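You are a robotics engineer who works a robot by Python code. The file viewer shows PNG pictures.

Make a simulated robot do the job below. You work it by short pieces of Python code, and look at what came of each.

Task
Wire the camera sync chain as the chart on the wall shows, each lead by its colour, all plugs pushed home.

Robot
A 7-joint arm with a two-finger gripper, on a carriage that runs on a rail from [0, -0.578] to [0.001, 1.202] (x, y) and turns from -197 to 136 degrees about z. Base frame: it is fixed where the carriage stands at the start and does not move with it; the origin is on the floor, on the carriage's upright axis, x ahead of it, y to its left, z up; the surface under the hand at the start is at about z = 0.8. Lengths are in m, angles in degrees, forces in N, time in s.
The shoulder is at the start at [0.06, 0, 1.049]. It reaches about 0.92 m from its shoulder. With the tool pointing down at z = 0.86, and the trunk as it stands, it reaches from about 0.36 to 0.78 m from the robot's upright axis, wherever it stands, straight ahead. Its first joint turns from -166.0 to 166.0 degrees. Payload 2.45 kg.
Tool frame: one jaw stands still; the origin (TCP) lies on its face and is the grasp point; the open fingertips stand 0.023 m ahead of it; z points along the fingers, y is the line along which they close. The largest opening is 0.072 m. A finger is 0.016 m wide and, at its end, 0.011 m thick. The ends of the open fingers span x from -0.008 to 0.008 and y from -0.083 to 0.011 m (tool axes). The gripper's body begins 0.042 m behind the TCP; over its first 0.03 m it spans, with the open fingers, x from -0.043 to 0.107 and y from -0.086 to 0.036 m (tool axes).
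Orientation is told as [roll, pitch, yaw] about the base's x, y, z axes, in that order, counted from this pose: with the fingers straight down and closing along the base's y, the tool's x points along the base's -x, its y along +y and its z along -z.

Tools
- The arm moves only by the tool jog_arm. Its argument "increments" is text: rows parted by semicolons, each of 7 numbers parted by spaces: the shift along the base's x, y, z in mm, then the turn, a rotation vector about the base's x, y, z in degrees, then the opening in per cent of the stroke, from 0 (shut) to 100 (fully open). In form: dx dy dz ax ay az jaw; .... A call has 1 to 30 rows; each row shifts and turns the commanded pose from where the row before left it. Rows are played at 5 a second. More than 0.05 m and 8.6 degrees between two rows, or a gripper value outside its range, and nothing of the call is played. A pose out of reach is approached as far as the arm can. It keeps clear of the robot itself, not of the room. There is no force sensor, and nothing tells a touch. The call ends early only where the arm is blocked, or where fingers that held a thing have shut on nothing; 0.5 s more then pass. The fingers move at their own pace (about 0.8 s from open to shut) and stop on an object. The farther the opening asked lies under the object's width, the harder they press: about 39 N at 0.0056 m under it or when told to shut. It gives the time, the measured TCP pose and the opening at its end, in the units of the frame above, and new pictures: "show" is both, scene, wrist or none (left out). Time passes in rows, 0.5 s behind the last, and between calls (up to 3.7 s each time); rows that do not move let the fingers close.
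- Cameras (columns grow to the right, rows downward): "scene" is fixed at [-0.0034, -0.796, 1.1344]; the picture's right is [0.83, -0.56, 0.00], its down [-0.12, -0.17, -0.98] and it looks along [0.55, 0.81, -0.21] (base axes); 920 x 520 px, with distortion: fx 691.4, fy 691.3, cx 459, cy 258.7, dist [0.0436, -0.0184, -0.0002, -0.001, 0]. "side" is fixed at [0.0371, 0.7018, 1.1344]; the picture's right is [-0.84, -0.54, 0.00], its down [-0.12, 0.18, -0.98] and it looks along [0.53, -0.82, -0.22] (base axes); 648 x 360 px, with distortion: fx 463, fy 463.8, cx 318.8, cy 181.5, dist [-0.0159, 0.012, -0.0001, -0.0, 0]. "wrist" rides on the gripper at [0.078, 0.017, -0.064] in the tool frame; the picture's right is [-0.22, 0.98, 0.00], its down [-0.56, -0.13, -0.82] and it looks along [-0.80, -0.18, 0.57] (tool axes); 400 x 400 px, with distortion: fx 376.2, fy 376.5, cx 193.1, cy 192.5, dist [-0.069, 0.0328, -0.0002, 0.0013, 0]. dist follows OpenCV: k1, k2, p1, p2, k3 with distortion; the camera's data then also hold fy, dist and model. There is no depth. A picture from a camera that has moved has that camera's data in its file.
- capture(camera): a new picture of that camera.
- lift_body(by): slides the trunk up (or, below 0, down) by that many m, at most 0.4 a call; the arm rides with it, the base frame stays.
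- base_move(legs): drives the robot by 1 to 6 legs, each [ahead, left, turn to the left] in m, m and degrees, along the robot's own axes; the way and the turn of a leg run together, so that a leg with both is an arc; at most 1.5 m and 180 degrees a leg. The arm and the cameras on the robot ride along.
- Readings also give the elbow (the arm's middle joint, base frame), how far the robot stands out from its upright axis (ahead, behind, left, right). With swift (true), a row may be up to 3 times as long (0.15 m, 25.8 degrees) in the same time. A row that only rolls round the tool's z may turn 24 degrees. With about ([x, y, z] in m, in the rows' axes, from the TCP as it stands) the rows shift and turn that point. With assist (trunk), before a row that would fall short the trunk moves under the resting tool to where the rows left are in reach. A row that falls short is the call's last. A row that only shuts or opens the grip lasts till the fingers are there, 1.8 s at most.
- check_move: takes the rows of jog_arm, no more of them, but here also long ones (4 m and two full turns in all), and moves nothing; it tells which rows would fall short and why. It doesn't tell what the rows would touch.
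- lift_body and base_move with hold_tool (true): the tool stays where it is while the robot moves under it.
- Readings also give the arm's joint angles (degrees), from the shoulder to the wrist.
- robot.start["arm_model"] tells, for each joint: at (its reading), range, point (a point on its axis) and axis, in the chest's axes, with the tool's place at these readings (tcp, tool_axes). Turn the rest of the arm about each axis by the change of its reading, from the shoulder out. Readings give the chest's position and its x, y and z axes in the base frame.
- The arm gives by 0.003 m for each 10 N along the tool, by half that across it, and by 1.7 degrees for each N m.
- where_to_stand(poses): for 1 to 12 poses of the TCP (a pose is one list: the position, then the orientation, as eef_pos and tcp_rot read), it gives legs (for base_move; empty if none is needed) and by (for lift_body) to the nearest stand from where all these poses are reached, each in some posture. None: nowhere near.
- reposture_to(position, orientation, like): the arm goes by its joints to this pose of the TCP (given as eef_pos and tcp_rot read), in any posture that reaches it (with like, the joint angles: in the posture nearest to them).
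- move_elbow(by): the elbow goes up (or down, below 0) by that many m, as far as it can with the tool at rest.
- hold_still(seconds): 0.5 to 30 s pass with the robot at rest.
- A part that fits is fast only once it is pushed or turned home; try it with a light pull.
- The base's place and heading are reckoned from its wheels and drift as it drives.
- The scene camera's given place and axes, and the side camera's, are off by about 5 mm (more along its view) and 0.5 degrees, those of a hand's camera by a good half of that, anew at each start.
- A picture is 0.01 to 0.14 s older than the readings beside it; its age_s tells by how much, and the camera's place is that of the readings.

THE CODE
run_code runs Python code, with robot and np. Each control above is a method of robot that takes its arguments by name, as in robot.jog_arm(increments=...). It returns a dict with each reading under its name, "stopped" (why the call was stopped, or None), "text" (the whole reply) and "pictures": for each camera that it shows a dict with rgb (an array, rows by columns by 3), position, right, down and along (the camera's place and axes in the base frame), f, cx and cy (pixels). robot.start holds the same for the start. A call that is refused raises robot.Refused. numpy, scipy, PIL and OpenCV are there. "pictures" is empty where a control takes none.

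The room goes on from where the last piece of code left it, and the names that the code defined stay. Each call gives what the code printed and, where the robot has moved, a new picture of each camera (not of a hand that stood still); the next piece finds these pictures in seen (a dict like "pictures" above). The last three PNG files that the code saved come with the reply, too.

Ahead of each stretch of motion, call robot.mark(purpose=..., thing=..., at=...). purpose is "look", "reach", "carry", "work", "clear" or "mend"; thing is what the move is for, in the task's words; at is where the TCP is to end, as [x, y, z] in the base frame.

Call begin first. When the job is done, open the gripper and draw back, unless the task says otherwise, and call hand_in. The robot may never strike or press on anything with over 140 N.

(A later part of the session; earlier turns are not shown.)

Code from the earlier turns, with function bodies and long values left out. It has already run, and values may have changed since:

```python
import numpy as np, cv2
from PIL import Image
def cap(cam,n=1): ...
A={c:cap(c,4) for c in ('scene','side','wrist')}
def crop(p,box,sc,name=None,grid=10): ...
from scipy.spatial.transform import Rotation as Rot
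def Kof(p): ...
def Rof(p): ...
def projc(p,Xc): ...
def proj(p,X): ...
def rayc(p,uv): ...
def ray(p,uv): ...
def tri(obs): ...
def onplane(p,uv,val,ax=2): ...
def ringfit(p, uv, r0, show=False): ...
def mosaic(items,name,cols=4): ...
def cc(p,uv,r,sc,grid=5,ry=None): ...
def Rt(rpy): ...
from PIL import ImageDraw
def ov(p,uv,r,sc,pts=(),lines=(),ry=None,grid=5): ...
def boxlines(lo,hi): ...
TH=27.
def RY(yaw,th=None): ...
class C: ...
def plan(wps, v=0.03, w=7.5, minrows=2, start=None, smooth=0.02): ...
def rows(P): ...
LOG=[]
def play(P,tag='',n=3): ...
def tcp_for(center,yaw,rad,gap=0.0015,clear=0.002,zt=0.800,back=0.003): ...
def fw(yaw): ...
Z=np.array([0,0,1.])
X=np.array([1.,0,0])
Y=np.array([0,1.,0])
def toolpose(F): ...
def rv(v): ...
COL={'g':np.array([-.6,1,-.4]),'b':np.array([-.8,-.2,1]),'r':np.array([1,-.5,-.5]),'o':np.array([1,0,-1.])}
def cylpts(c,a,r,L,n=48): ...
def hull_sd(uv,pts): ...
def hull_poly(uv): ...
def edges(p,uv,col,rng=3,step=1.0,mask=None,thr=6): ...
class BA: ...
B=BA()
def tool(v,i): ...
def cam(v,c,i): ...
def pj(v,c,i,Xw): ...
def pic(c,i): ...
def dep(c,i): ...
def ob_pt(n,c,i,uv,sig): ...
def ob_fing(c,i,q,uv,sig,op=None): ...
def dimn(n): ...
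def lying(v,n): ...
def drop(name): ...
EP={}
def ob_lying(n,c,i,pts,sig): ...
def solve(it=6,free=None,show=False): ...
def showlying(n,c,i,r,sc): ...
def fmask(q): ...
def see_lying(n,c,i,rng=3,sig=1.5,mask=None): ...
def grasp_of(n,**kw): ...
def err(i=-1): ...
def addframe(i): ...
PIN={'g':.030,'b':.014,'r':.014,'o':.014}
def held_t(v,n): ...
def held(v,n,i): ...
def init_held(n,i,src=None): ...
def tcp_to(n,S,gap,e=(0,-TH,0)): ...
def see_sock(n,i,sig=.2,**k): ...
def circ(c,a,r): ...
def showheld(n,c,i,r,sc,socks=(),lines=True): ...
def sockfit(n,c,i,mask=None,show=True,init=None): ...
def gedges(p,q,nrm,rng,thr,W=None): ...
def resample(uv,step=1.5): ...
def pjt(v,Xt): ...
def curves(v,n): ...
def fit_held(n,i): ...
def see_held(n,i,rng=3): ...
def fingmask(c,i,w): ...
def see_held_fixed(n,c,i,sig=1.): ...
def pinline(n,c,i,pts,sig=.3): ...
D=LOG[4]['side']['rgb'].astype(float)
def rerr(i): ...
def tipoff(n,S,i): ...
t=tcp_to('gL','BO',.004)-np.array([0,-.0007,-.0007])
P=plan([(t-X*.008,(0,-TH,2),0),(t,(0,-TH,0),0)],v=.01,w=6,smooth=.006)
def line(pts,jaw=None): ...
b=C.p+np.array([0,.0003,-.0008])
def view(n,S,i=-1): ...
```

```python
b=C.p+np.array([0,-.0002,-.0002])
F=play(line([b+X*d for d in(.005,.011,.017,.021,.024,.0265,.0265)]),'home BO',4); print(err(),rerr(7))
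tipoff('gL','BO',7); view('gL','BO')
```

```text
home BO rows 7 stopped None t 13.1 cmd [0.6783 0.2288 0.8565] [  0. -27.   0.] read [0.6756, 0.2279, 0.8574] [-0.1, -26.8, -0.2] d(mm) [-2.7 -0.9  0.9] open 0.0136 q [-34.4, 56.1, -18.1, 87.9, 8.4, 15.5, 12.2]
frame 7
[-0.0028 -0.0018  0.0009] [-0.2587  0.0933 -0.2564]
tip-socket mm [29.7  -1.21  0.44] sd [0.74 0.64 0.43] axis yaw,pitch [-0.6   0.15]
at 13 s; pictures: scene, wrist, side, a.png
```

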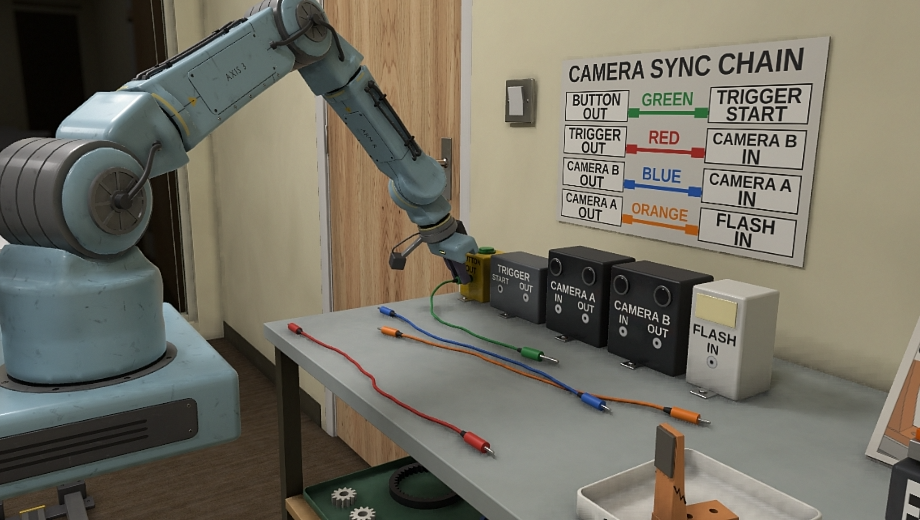

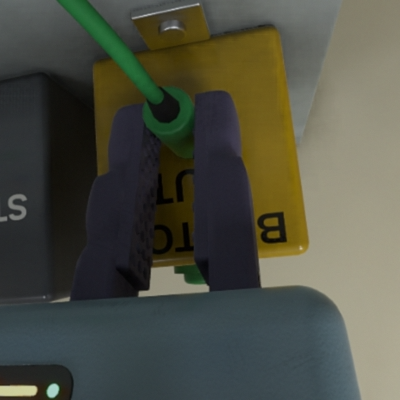

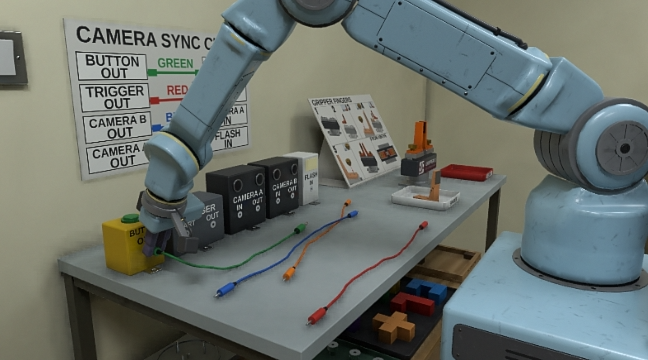

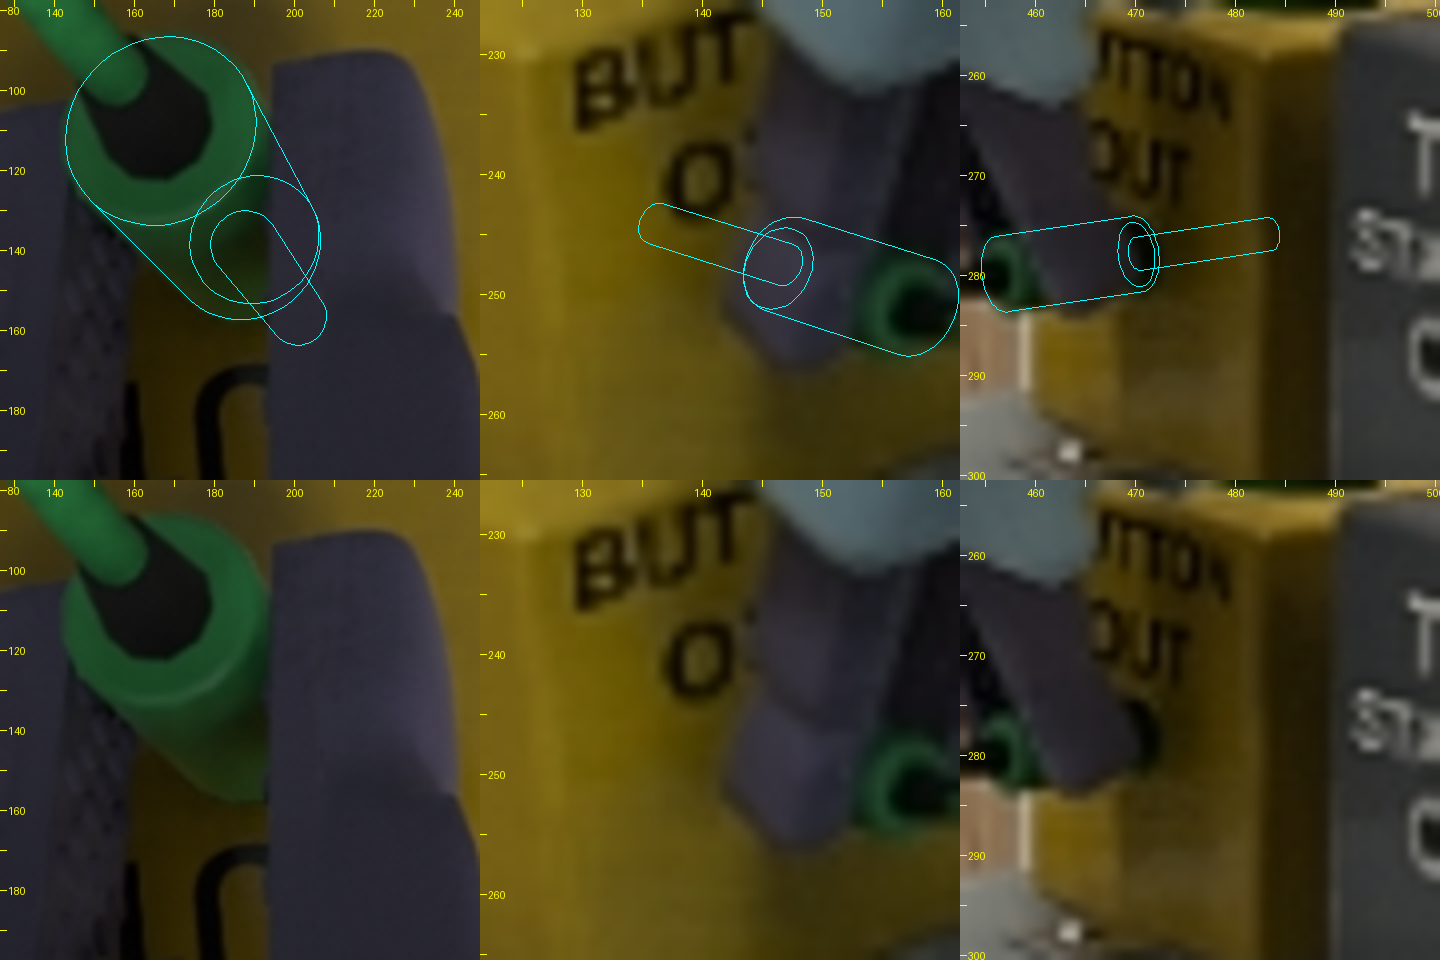

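```python
def wmask(p,col=None):
    m=np.full((400,400),255,np.uint8)
    cv2.fillPoly(m,[np.array([(186,82),(240,80),(252,150),(268,280),(345,278),(375,400),(0,400),(0,292),(62,290),(80,175),(102,100),(135,88),(150,76),(186,76)],np.int32)],0)
    cv2.fillPoly(m,[np.array([(166,168),(186,168),(186,282),(158,282)],np.int32)],255)
    hsv=cv2.cvtColor(p['rgb'],cv2.COLOR_RGB2HSV); h=hsv[...,0].astype(int)*2
    cab=(hsv[...,1]>110)&(hsv[...,2]>35)&~((h>38)&(h<70))
    m[cv2.dilate(cv2.morphologyEx(cab.astype(np.uint8),cv2.MORPH_OPEN,np.ones((3,3))),np.ones((15,15)))>0]=0
    m[:6]=0;m[-6:]=0;m[:,:6]=0;m[:,-6:]=0
    return m
XF=lambda:B.v['TO'][0]+.0003
def track(i,j,win=13):
    # features on the box faces of frame i, found again in frame j
    pi,pk=pic('wrist',i),pic('wrist',j)
    ys,xs=np.mgrid[0:400,0:400]; uv=np.c_[xs.ravel(),ys.ravel()].astype(float)
    d=rayc(pk,uv)@Rof(pk).T; W=pk['position']+d*((XF()-pk['position'][0])/np.maximum(d[:,0],1e-3))[:,None]
    mp=proj(pi,W).reshape(400,400,2).astype(np.float32)
    def prep(im):
        g=np.log(cv2.cvtColor(im,cv2.COLOR_RGB2GRAY).astype(np.float32)+25); return g
    gi=cv2.remap(prep(pi['rgb']),mp,None,cv2.INTER_CUBIC,borderMode=cv2.BORDER_REPLICATE); gk=prep(pk['rgb'])
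    hp=lambda g:np.clip(128+130*(g-cv2.GaussianBlur(g,(0,0),3)),0,255).astype(np.uint8)
    gi,gk=hp(gi),hp(gk); W=W.reshape(400,400,3)
    m=(cv2.remap(wmask(pi),mp,None,cv2.INTER_NEAREST)>0)&(wmask(pk)>0)&(W[...,2]>.826)&(W[...,2]<np.where(W[...,1]>.18,.875,np.where(W[...,1]>.02,.882,.918)))
    inbox=np.zeros((400,400),bool)
    for a,b_ in((.193,.248),(.034,.156),(-.103,.003),(-.238,-.132),(-.332,-.268)): inbox|=(W[...,1]>a)&(W[...,1]<b_)
    pts=cv2.goodFeaturesToTrack(gi,60,.08,6,mask=(m&inbox).astype(np.uint8)*255,blockSize=5)
    if pts is None: return np.zeros((0,2)),np.zeros((0,2))
    q,st,er=cv2.calcOpticalFlowPyrLK(gi,gk,pts,None,winSize=(win,win),maxLevel=1,criteria=(3,40,.005))
    pts=pts[:,0];q=q[:,0]; ok=[]
    for a,b_,s_ in zip(pts,q,st[:,0]):
        u=cv2.getRectSubPix(gi,(win,win),tuple(map(float,a))).astype(float).ravel(); w=cv2.getRectSubPix(gk,(win,win),tuple(map(float,b_))).astype(float).ravel()
        ok.append(bool(s_) and u.std()>6 and w.std()>4 and np.corrcoef(u,w)[0,1]>.93)
    ok=np.array(ok); pts=pts[ok].astype(int)
    return mp[pts[:,1],pts[:,0]].astype(float),q[ok].astype(float)
def link(i,j,sig=.3):
    a,b_=track(i,j); drop(f'L{i}/{j}')
    if len(a)==0: print('link',i,j,'none'); return
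    d=rayc(A['wrist'],a)
    def f(v):
        T,R=cam(v,'wrist',i); dd=d@R.T; W=T+dd*((v['TO'][0]+.0003-T[0])/dd[:,0])[:,None]
        return ((pj(v,'wrist',j,W)-b_)/sig).ravel()
    B.obs.append((f'L{i}/{j}',['wrist','F%d'%i,'F%d'%j,'TO'],f)); solve(3,free=['F%d'%j]); print('link',i,j,len(a),'rms px',round(np.sqrt(np.mean(f(B.v)**2))*sig,2))
link(4,5);link(5,6);link(6,7);link(4,7);solve(2)
for i in (5,6,7): tipoff('gL','BO',i)
b=C.p.copy()
F=play(line([b-X*.002,b-X*.0036,b-X*.0036]),'pull BO',4); print(err(),rerr(8))
link(7,8);solve(2);tipoff('gL','BO',7);tipoff('gL','BO',8); view('gL','BO')
```

```text
link 4 5 11 rms px 0.06
link 5 6 22 rms px 0.07
link 6 7 9 rms px 0.09
link 4 7 11 rms px 0.17
tip-socket mm [-3.63 -0.38  0.77] sd [0.68 0.5  0.33] axis yaw,pitch [-0.25  0.16]
tip-socket mm [ 6.66 -0.17  0.05] sd [0.67 0.5  0.33] axis yaw,pitch [-0.3   0.28]
tip-socket mm [30.   -0.38  0.23] sd [0.65 0.51 0.35] axis yaw,pitch [-0.59  0.13]
pull BO rows 3 stopped None t 13.8 cmd [0.6747 0.2288 0.8565] [  0. -27.   0.] read [0.6756, 0.2277, 0.8572] [0.0, -27.1, 0.0] d(mm) [ 0.9 -1.1  0.7] open 0.0136 q [-34.2, 55.9, -17.9, 88.3, 8.5, 14.8, 12.2]
frame 8
[-0.0003 -0.0009  0.0005] [-0.2016 -0.0251  0.0888]
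link 7 8 12 rms px 0.05
tip-socket mm [29.95 -0.36  0.22] sd [0.65 0.51 0.35] axis yaw,pitch [-0.58  0.11]
tip-socket mm [29.93 -0.25  0.21] sd [0.66 0.51 0.35] axis yaw,pitch [-0.2   0.24]
at 14 s; pictures: scene, wrist, side, a.png
```

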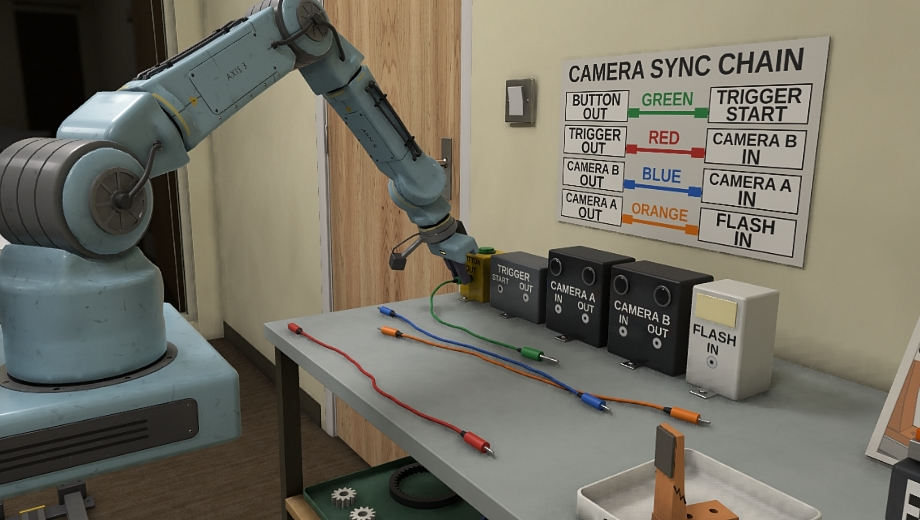

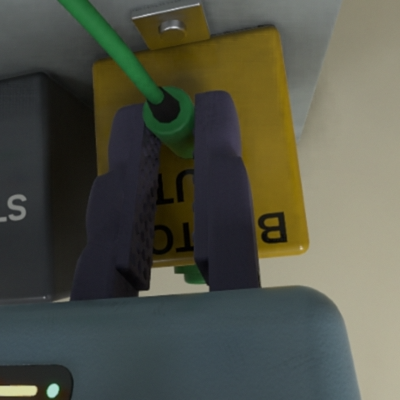

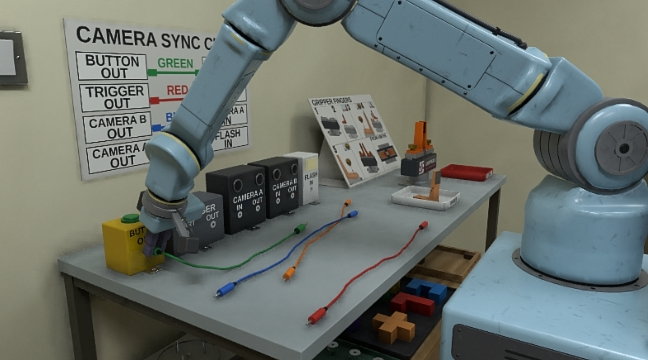

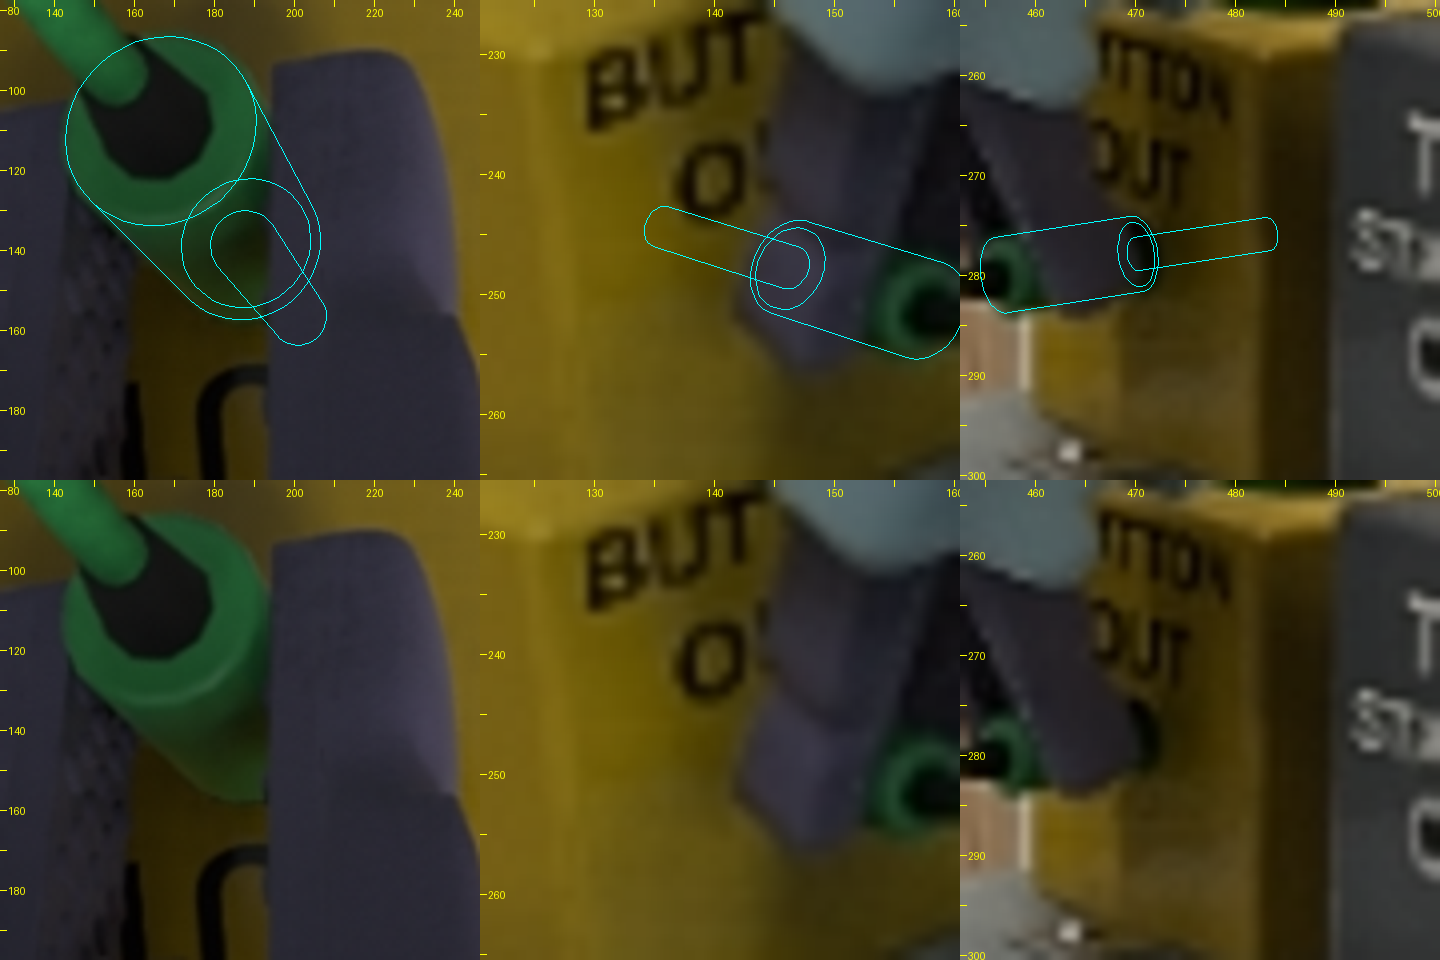

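```python
b=C.p.copy()
F=play(line([b-X*.0007]),'pull2 BO',4); print(err(),rerr(9))
link(7,9);solve(2);tipoff('gL','BO',7);tipoff('gL','BO',9)
def findplug(n,i,sc_uv,sd_uv,yaw):
    ctr=tri([(pic('scene',i),sc_uv),(pic('side',i),sd_uv)]); print(ctr)
    B.add(n,[ctr[0][0],ctr[0][1],np.radians(yaw)])
    for rng in (3,2,2):
        for c in ('scene','side'): see_lying(n,c,i,rng,1.)
        solve(3,free=[n])
    print(n,B.v[n][:2],np.degrees(B.v[n][2]),B.sd[n])
findplug('gR2',9,(533,354),(301,228),-82)
mosaic([showlying('gR2','scene',9,40,8),showlying('gR2','side',9,32,10)],'a.png')
```

```text
pull2 BO rows 1 stopped None t 14.3 cmd [0.674  0.2288 0.8565] [  0. -27.   0.] read [0.6756, 0.2277, 0.8572] [0.0, -27.1, 0.0] d(mm) [ 1.6 -1.1  0.7] open 0.0136 q [-34.2, 55.8, -17.8, 88.3, 8.4, 14.8, 12.1]
frame 9
[ 0.0004 -0.0009  0.0005] [-0.2098 -0.0162  0.0438]
link 7 9 13 rms px 0.06
tip-socket mm [29.93 -0.34  0.21] sd [0.65 0.51 0.34] axis yaw,pitch [-0.58  0.09]
tip-socket mm [29.99 -0.28  0.2 ] sd [0.66 0.51 0.35] axis yaw,pitch [-0.24  0.21]
(array([ 0.592 , -0.0937,  0.8071]), [array([-0.13,  0.29]), array([-0.08, -0.18])])
gR2 [ 0.5946 -0.0889] -79.35912274001105 [0.0004 0.0006 0.045 ]
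at 14 s; pictures: scene, wrist, side, a.png
```

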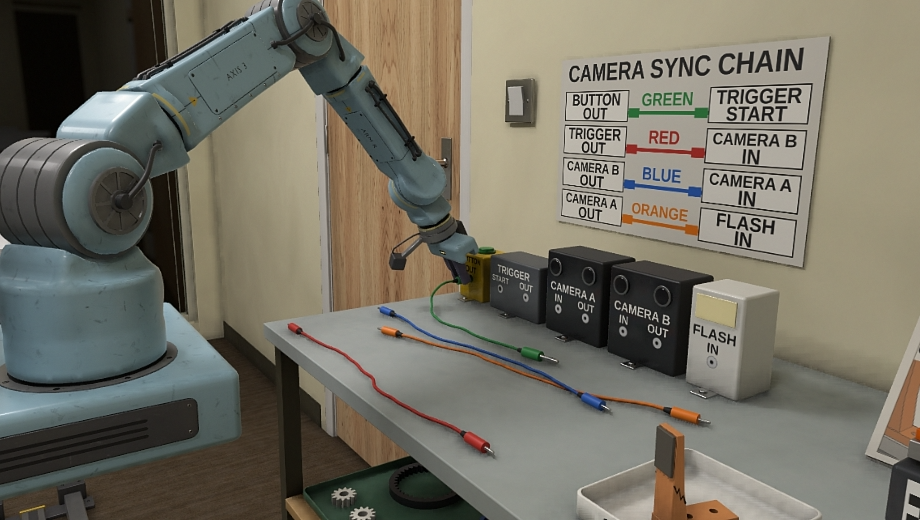

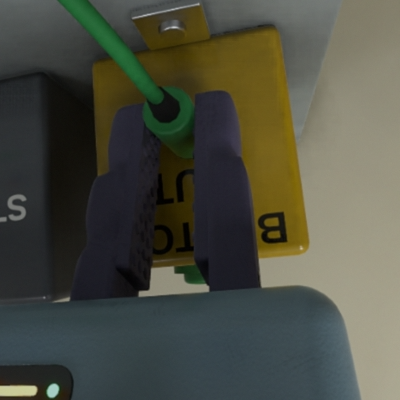

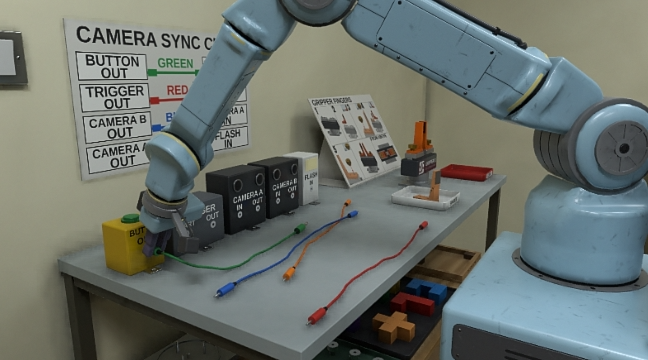

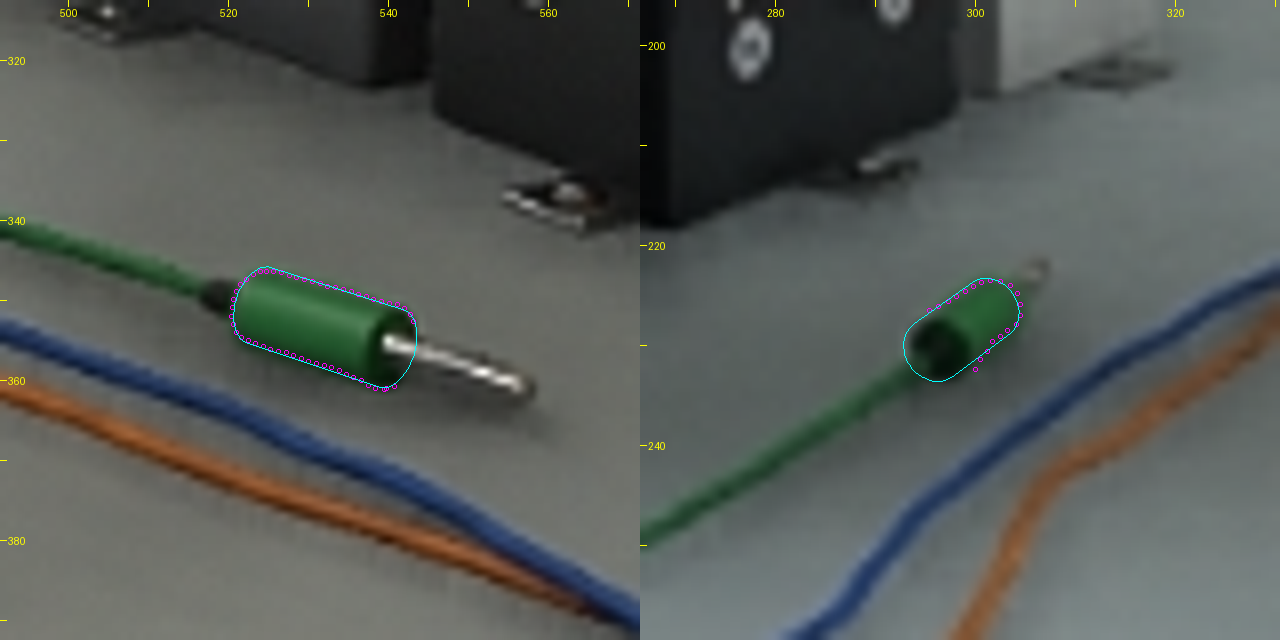

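```python
def trace(col,c,i,zz=.802):
    p=pic(c,i); hsv=cv2.cvtColor(p['rgb'],cv2.COLOR_RGB2HSV); h=hsv[...,0].astype(int)*2
    hm={'g':(h>105)&(h<165),'b':(h>205)&(h<240),'r':(h>345)|(h<10),'o':(h>16)&(h<34)}[col]
    ys,xs=np.nonzero(hm&(hsv[...,1]>115)&(hsv[...,2]>45))
    d=rayc(p,np.c_[xs,ys])@Rof(p).T; W=p['position']+d*((zz-p['position'][2])/d[:,2])[:,None]
    return W[(d[:,2]<0)&(W[:,0]>.33)&(W[:,0]<.8)&(W[:,1]>-.4)&(W[:,1]<.28)]
def topview(i,name='b.png',marks=(),zz=.802):
    ims=[]
    xs=np.arange(.76,.32,-.0007); ys=np.arange(.30,-.40,-.0007)
    G=np.stack(np.meshgrid(xs,ys,indexing='ij'),-1); W=np.c_[G.reshape(-1,2),np.full(G.shape[0]*G.shape[1],zz)]
    for c in('scene','side'):
        mp=proj(pic(c,i),W).reshape(G.shape).astype(np.float32)
        im=Image.fromarray(cv2.remap(LOG[i][c]['rgb'],mp,None,cv2.INTER_CUBIC)); d=ImageDraw.Draw(im)
        f=lambda q:((.30-q[1])/.0007,(.76-q[0])/.0007)
        for x in np.arange(.35,.76,.05): d.line([f((x,.3)),f((x,-.4))],fill=(150,150,90)); d.text(f((x,.3)),'%.2f'%x,fill=(255,255,0))
        for y in np.arange(-.35,.3,.05): d.line([f((.76,y)),f((.32,y))],fill=(150,150,90)); d.text(f((.335,y)),'%.2f'%y,fill=(255,255,0))
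        for L in marks: d.line([f(q) for q in L],fill=(255,0,255))
        ims.append(im)
    mosaic(ims,name,1)
def foot(g,yaw,w):
    R=RY(yaw); return [np.array([[x,y,.023] for x,y in((-.008,a),(.008,a),(.008,a+.011),(-.008,a+.011),(-.008,a))])@R.T+g for a in(0,-w-.011)]
E0=np.array([0,-.0005,-.0003])
def pregrasp(g,yaw): return g-fw(yaw)*0.018+Z*0.022+RY(yaw)[:,1]*0.006
def release_then(wps,jaw=36,v=.03):
    p0=C.p.copy(); zt=Rt(C.e)[:,2]
    P0=np.array([np.r_[p0,C.e,C.j],np.r_[p0,C.e,jaw],np.r_[p0+Y*.002-zt*.002,C.e,jaw]])
    P1=plan([(p0+Y*.003-zt*.04,C.e,jaw)]+wps,start=(P0[-1,:3],C.e,jaw),v=v,smooth=.014)
    return np.r_[P0,P1[1:]]
g,yaw=grasp_of('gR2',gap=.0015,clear=.0015,back=.002); pre=pregrasp(g,yaw)
P=release_then([(pre-fw(yaw)*.04+Z*.04+RY(yaw)[:,1]*.004,(0,-TH,yaw+10),36),(pre,(0,-TH,yaw),36)])
print(P[:,:3].round(3).tolist()); print(robot.check_move(increments=rows(P))['text'])
topview(9,marks=foot(g,yaw,.024))
```

```text
[[0.674, 0.229, 0.857], [0.674, 0.229, 0.857], [0.673, 0.231, 0.858], [0.667, 0.231, 0.87], [0.656, 0.229, 0.89], [0.65, 0.205, 0.892], [0.644, 0.178, 0.891], [0.638, 0.152, 0.891], [0.632, 0.125, 0.89], [0.626, 0.099, 0.889], [0.62, 0.072, 0.889], [0.614, 0.046, 0.888], [0.608, 0.019, 0.888], [0.602, -0.007, 0.887], [0.601, -0.03, 0.874], [0.603, -0.048, 0.856], [0.603, -0.057, 0.847]]
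every row is in reach
at 14 s; pictures: scene, wrist, side, b.png
```

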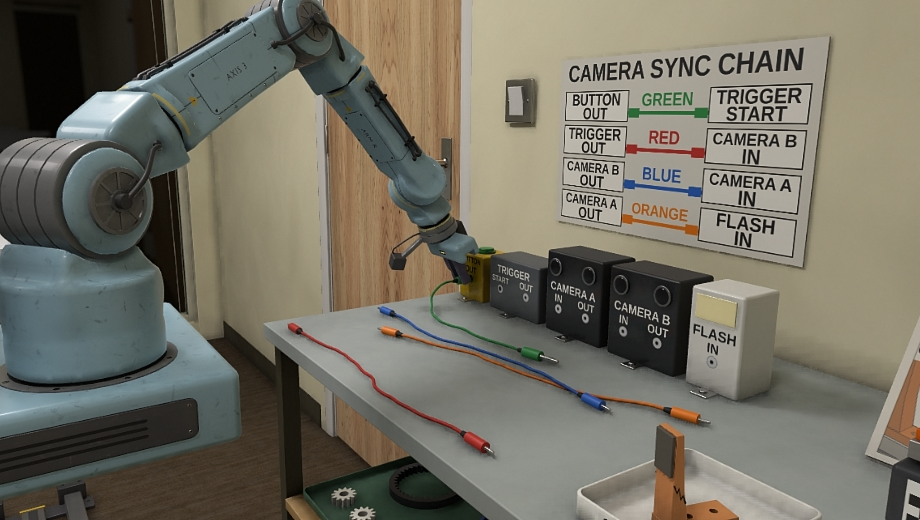

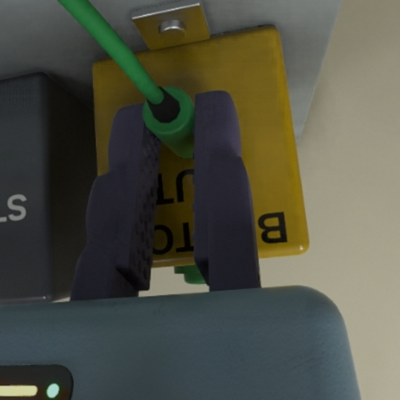

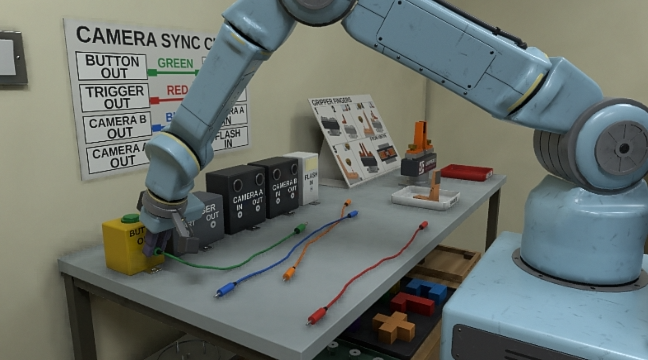

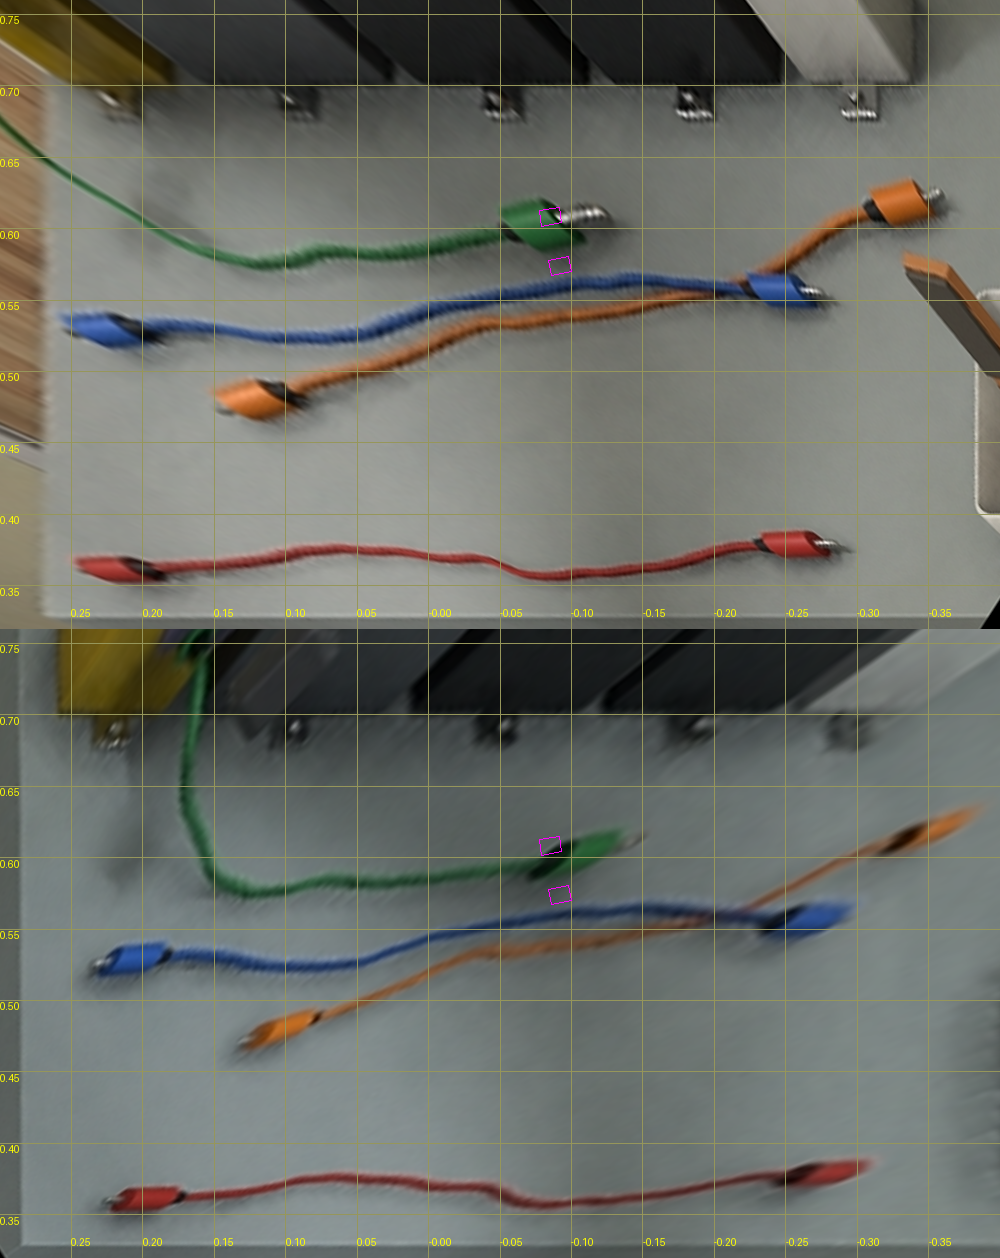

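```python
def release(thing,jaw=34,up=.035,n=3):
    p0=C.p.copy(); zt=Rt(C.e)[:,2]
    P=np.array([np.r_[p0,C.e,C.j],np.r_[p0,C.e,jaw],np.r_[p0+Y*.002-zt*.002,C.e,jaw],np.r_[p0+Y*.003-zt*up*.45,C.e,jaw],np.r_[p0+Y*.003-zt*up,C.e,jaw]])
    robot.mark(purpose='clear',thing=thing,at=P[-1,:3].tolist()); return play(P,'release',n)
F=release('green lead plug in BUTTON OUT'); err()
P=plan([(pre-fw(yaw)*.04+Z*.04+RY(yaw)[:,1]*.004,(0,-TH,yaw+10),34),(pre,(0,-TH,yaw),34)])
robot.mark(purpose='reach',thing='green lead, free plug',at=g.tolist())
F=play(P,'pre gR',4); i=len(LOG)-1; print(err())
def refine_lying(n,i):
    for rng in (6,3,2): see_lying(n,'wrist',i,rng); solve(3,free=[n,'F%d'%i])
    print(n,B.v[n][:2],np.degrees(B.v[n][2]),B.sd[n],'err',err(i))
refine_lying('gR2',i)
mosaic([showlying('gR2','wrist',i,60,4),cc(F['side'],(152,250),20,12),cc(F['scene'],(465,280),20,12),cc(LOG[i-1]['wrist'],(180,60),60,4,10)],'a.png',2)
```

```text
release rows 4 stopped None t 15.8 cmd [0.6582 0.2318 0.8877] [  0. -27.   0.] read [0.6571, 0.2315, 0.8892] [0.0, -27.1, 0.0] d(mm) [-1.1 -0.3  1.5] open 0.0243 q [-36.6, 51.5, -19.3, 92.1, 8.0, 15.9, 12.5]
frame 10
pre gR rows 13 stopped None t 18.9 cmd [ 0.6035 -0.0573  0.8471] [  0.     -27.     -79.3591] read [0.6028, -0.0567, 0.8475] [0.1, -27.1, -79.4] d(mm) [-0.7  0.6  0.4] open 0.0243 q [-34.0, 63.3, -49.1, 100.3, 24.1, 34.0, 48.9]
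frame 11
[ 0.0011 -0.0003  0.0008]
gR2 [ 0.5945 -0.0888] -77.62072969276389 [0.0003 0.0005 0.009 ] err [ 0.0015 -0.0006 -0.0001]
at 19 s; pictures: scene, wrist, side, a.png
```

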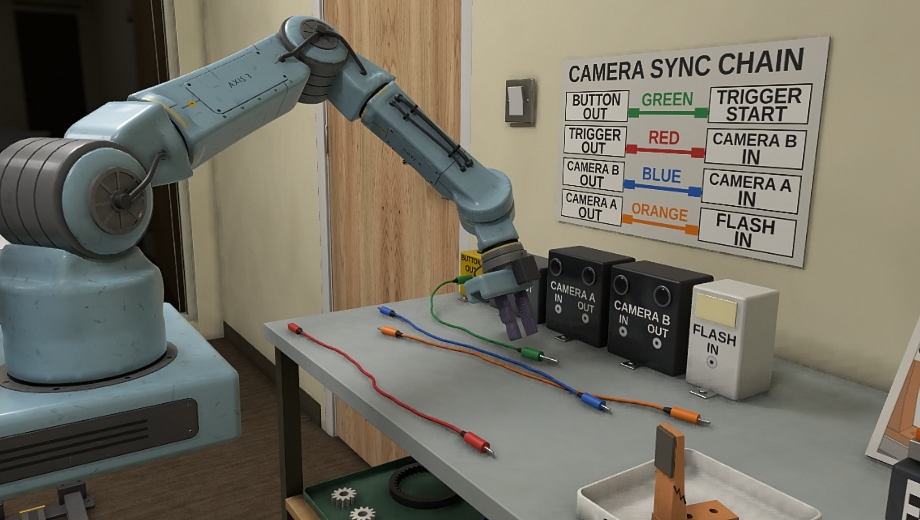

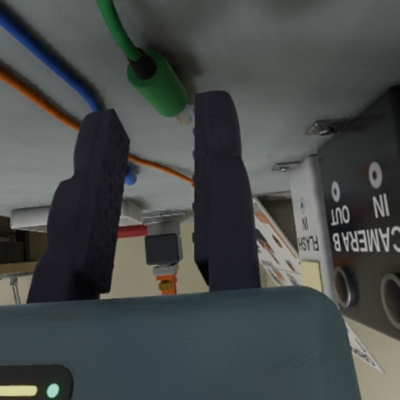

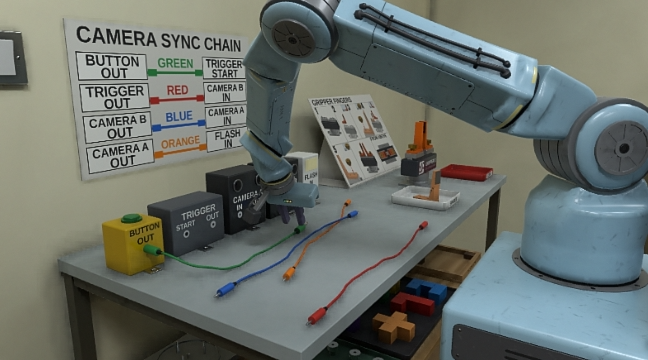

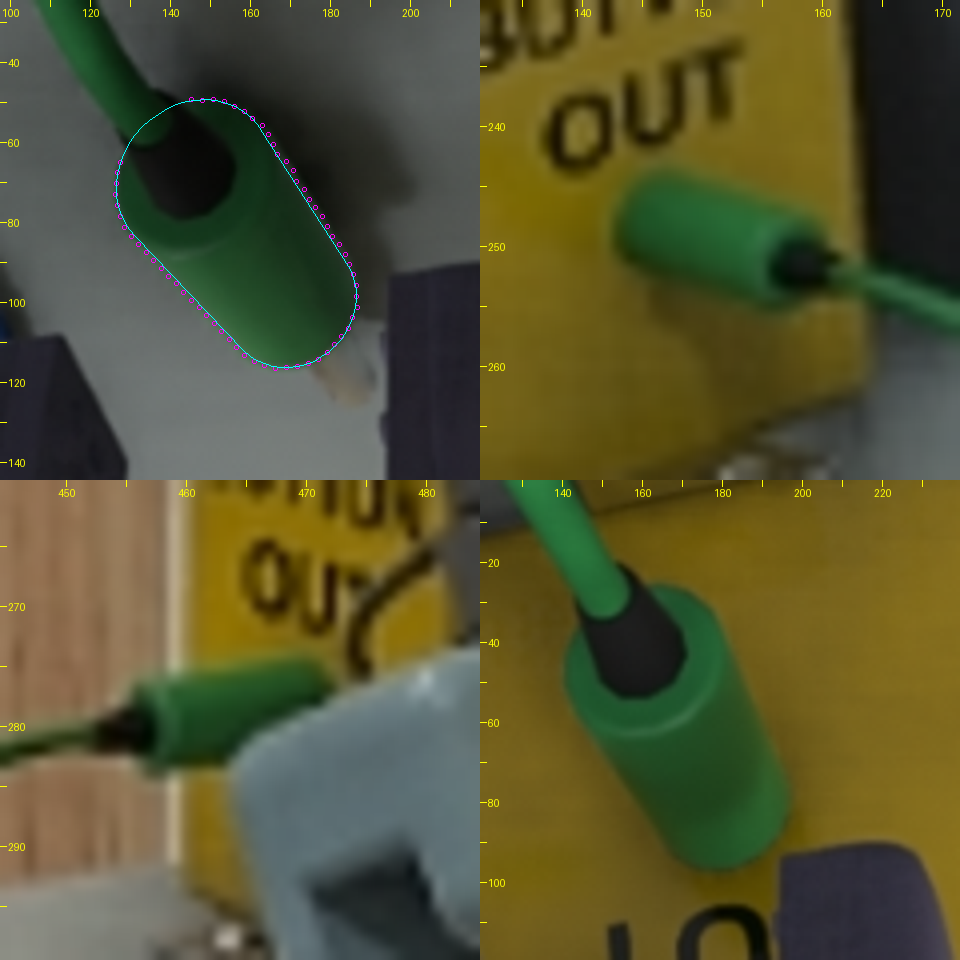

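```python
see_sock('BI',11,init=(375,175));see_sock('BOUT',11,init=(335.5,191));link(7,10);solve(3)
for k in ['wrist','zt','zs','F11','BO','TS','BI','FI','gR2','dg','HgL']: print(k,B.v[k],B.sd[k])
print(err(11))
def grab(n,jaw=30,gap=.0015,clear=.0015,back=.002,close=True):
    g,yaw=grasp_of(n,gap=gap,clear=clear,back=back); e=err(); g=g-e
    P=plan([(g+Z*.011-fw(yaw)*.005+RY(yaw)[:,1]*.001,(0,-TH,yaw),jaw+1),(g,(0,-TH,yaw),jaw)],v=.012,smooth=.008)
    if close: P=np.r_[P,[P[-1]],[np.r_[P[-1,:6],0]]]
    F=play(P,'grab '+n,4); print(err()); return len(LOG)-1
i=grab('gR2'); init_held('gR2',i); fit_held('gR2',i); view('gR2','TS')
```

```text
code16:15: RuntimeWarning: divide by zero encountered in divide
  o=.5*(1+erf((q[4]*1e-3-rr)/gr/q[3]/1.414)); h=.5*(1+erf((q[2]*1e-3-rr)/gr/q[3]/1.414))
BI wrist 11 fit [374.7843 174.7755   2.3766   0.7868   7.2968] shift [ 1.1335 -1.0758] rms 8.8
BOUT wrist 11 fit [335.1651 191.0834   2.3819   0.6561   7.2606] shift [ 0.8012 -1.0343] rms 9.9
link 7 10 4 rms px 0.04
wrist [-0.001  -0.0011 -0.0028 -0.0006  0.0013 -0.0051] [0.0004 0.0006 0.0004 0.0017 0.0019 0.0011]
zt [0.7998] [0.0006]
zs [0.839] [0.0005]
F11 [-0.     -0.0002 -0.0007 -0.0008 -0.001  -0.0007] [0.0005 0.0005 0.0003 0.0017 0.0019 0.0019]
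BO [0.7026 0.2209 0.839 ] [0.0004 0.0003 0.0005]
TS [0.7028 0.1309 0.839 ] [0.0003 0.0004 0.0005]
BI [ 0.7029 -0.1545  0.8391] [0.0005 0.0006 0.0005]
FI [ 0.7029 -0.2994  0.8391] [0.0009 0.0009 0.0005]
gR2 [ 0.5942 -0.0889 -1.3573] [0.0005 0.0006 0.0091]
dg [0.0071 0.03  ] [0.     0.0001]
HgL [ 0.0126 -0.0067 -0.0181  0.004  -0.005 ] [0.0006 0.0003 0.0005 0.0071 0.0081]
[ 0.0011 -0.0005  0.0002]
grab gR2 rows 6 stopped None t 20.6 cmd [ 0.5991 -0.0753  0.8252] [  0.     -27.     -77.7677] read [0.598, -0.0765, 0.8263] [0.0, -27.1, -77.7] d(mm) [-1.1 -1.2  1.1] open 0.0132 q [-30.5, 64.0, -45.8, 101.5, 26.5, 28.0, 46.8]
frame 12
[-0.     -0.0007  0.0003]
held [ 0.0115 -0.0071 -0.0184  0.      0.    ]
held [ 0.0106 -0.0066 -0.0186  0.004  -0.0103] [0.0007 0.0002 0.0003 0.0075 0.0087]
at 21 s; pictures: scene, wrist, side, a.png
```

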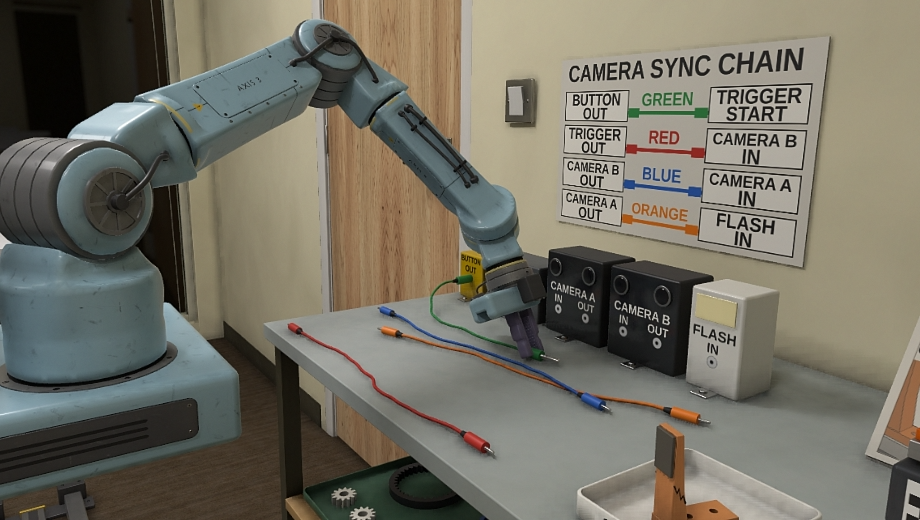

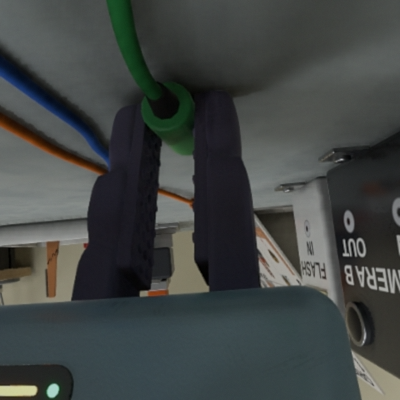

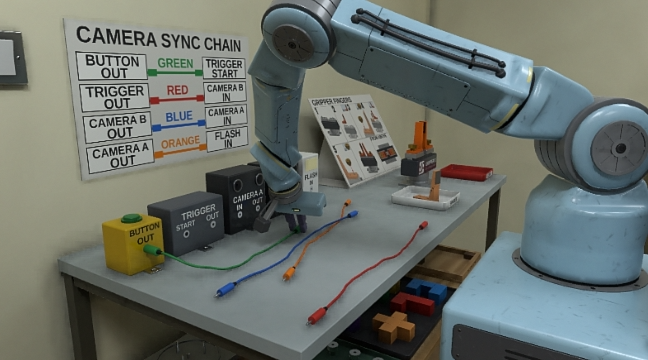

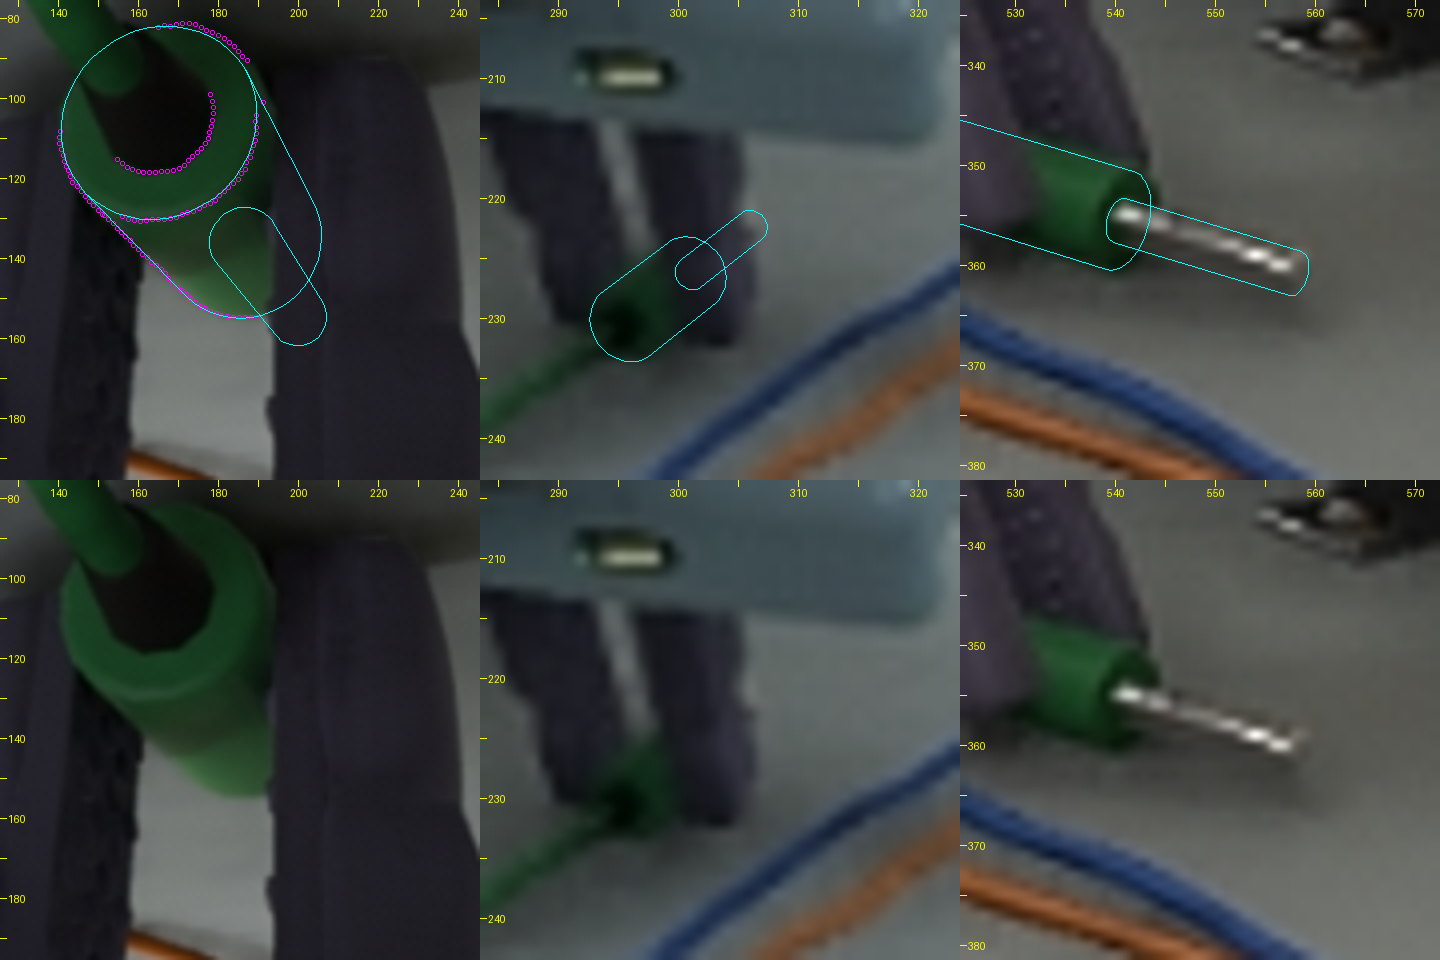

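```python
see_held_fixed('gR2','scene',12); see_sock('BOUT',12); solve(2)
print([ (i,(err(i)*1000).round(1)) for i in (4,5,6,10,11,12)])
t=tcp_to('gR2','TS',.004)-np.array([-.0005,-.0007,.0005]); print(t)
robot.mark(purpose='carry',thing='green lead plug to TRIGGER START',at=t.tolist())
P=plan([(C.p+Z*.025+Y*.012+X*.004,(0,-TH,C.e[2]+6),0),(np.array([.626,.04,.86]),(0,-TH,-22),0),(t-X*.012-Y*.004,(0,-TH,0),0),(t,(0,-TH,0),0)],v=.02,smooth=.012)
print(robot.check_move(increments=rows(P))['text'])
F=play(P,'pre TS',4); i=len(LOG)-1; print(err())
see_sock('TO',i); solve(2,free=['F%d'%i]); link(5,i); link(6,i); fit_held('gR2',i); solve(3); tipoff('gR2','TS',i); view('gR2','TS')
```

```text
BOUT wrist 12 fit [348.5367 220.9869   2.3283   0.6828   7.3298] shift [-0.6079  0.1262] rms 10.6
[(4, array([-0.4, -1.2, -0.6])), (5, array([-0.3, -1.3,  0.3])), (6, array([-0.1, -1.3,  0.3])), (10, array([-0.2,  0.1,  0.3])), (11, array([ 1. , -0.5,  0.2])), (12, array([ 0.3, -0.6,  0.5]))]
[0.6439 0.1383 0.8567]
every row is in reach
pre TS rows 15 stopped None t 24.0 cmd [0.6439 0.1383 0.8567] [  0. -27.   0.] read [0.645, 0.1403, 0.8576] [0.2, -26.9, -0.2] d(mm) [1.1 2.  0.9] open 0.0132 q [-23.2, 49.7, -10.9, 102.2, 5.2, 3.2, 11.3]
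frame 13
[0.0001 0.0012 0.001 ]
TO wrist 13 fit [ 55.6636 177.9996   2.412    0.8956   7.1361] shift [0.313  0.9117] rms 4.2
link 5 13 10 rms px 0.08
link 6 13 5 rms px 0.09
held [ 0.0105 -0.0064 -0.0185  0.0066 -0.0055] [0.0006 0.0002 0.0002 0.0074 0.0081]
tip-socket mm [-3.2   1.77 -0.13] sd [0.76 0.52 0.41] axis yaw,pitch [-0.43  0.24]
at 24 s; pictures: scene, wrist, side, a.png
```

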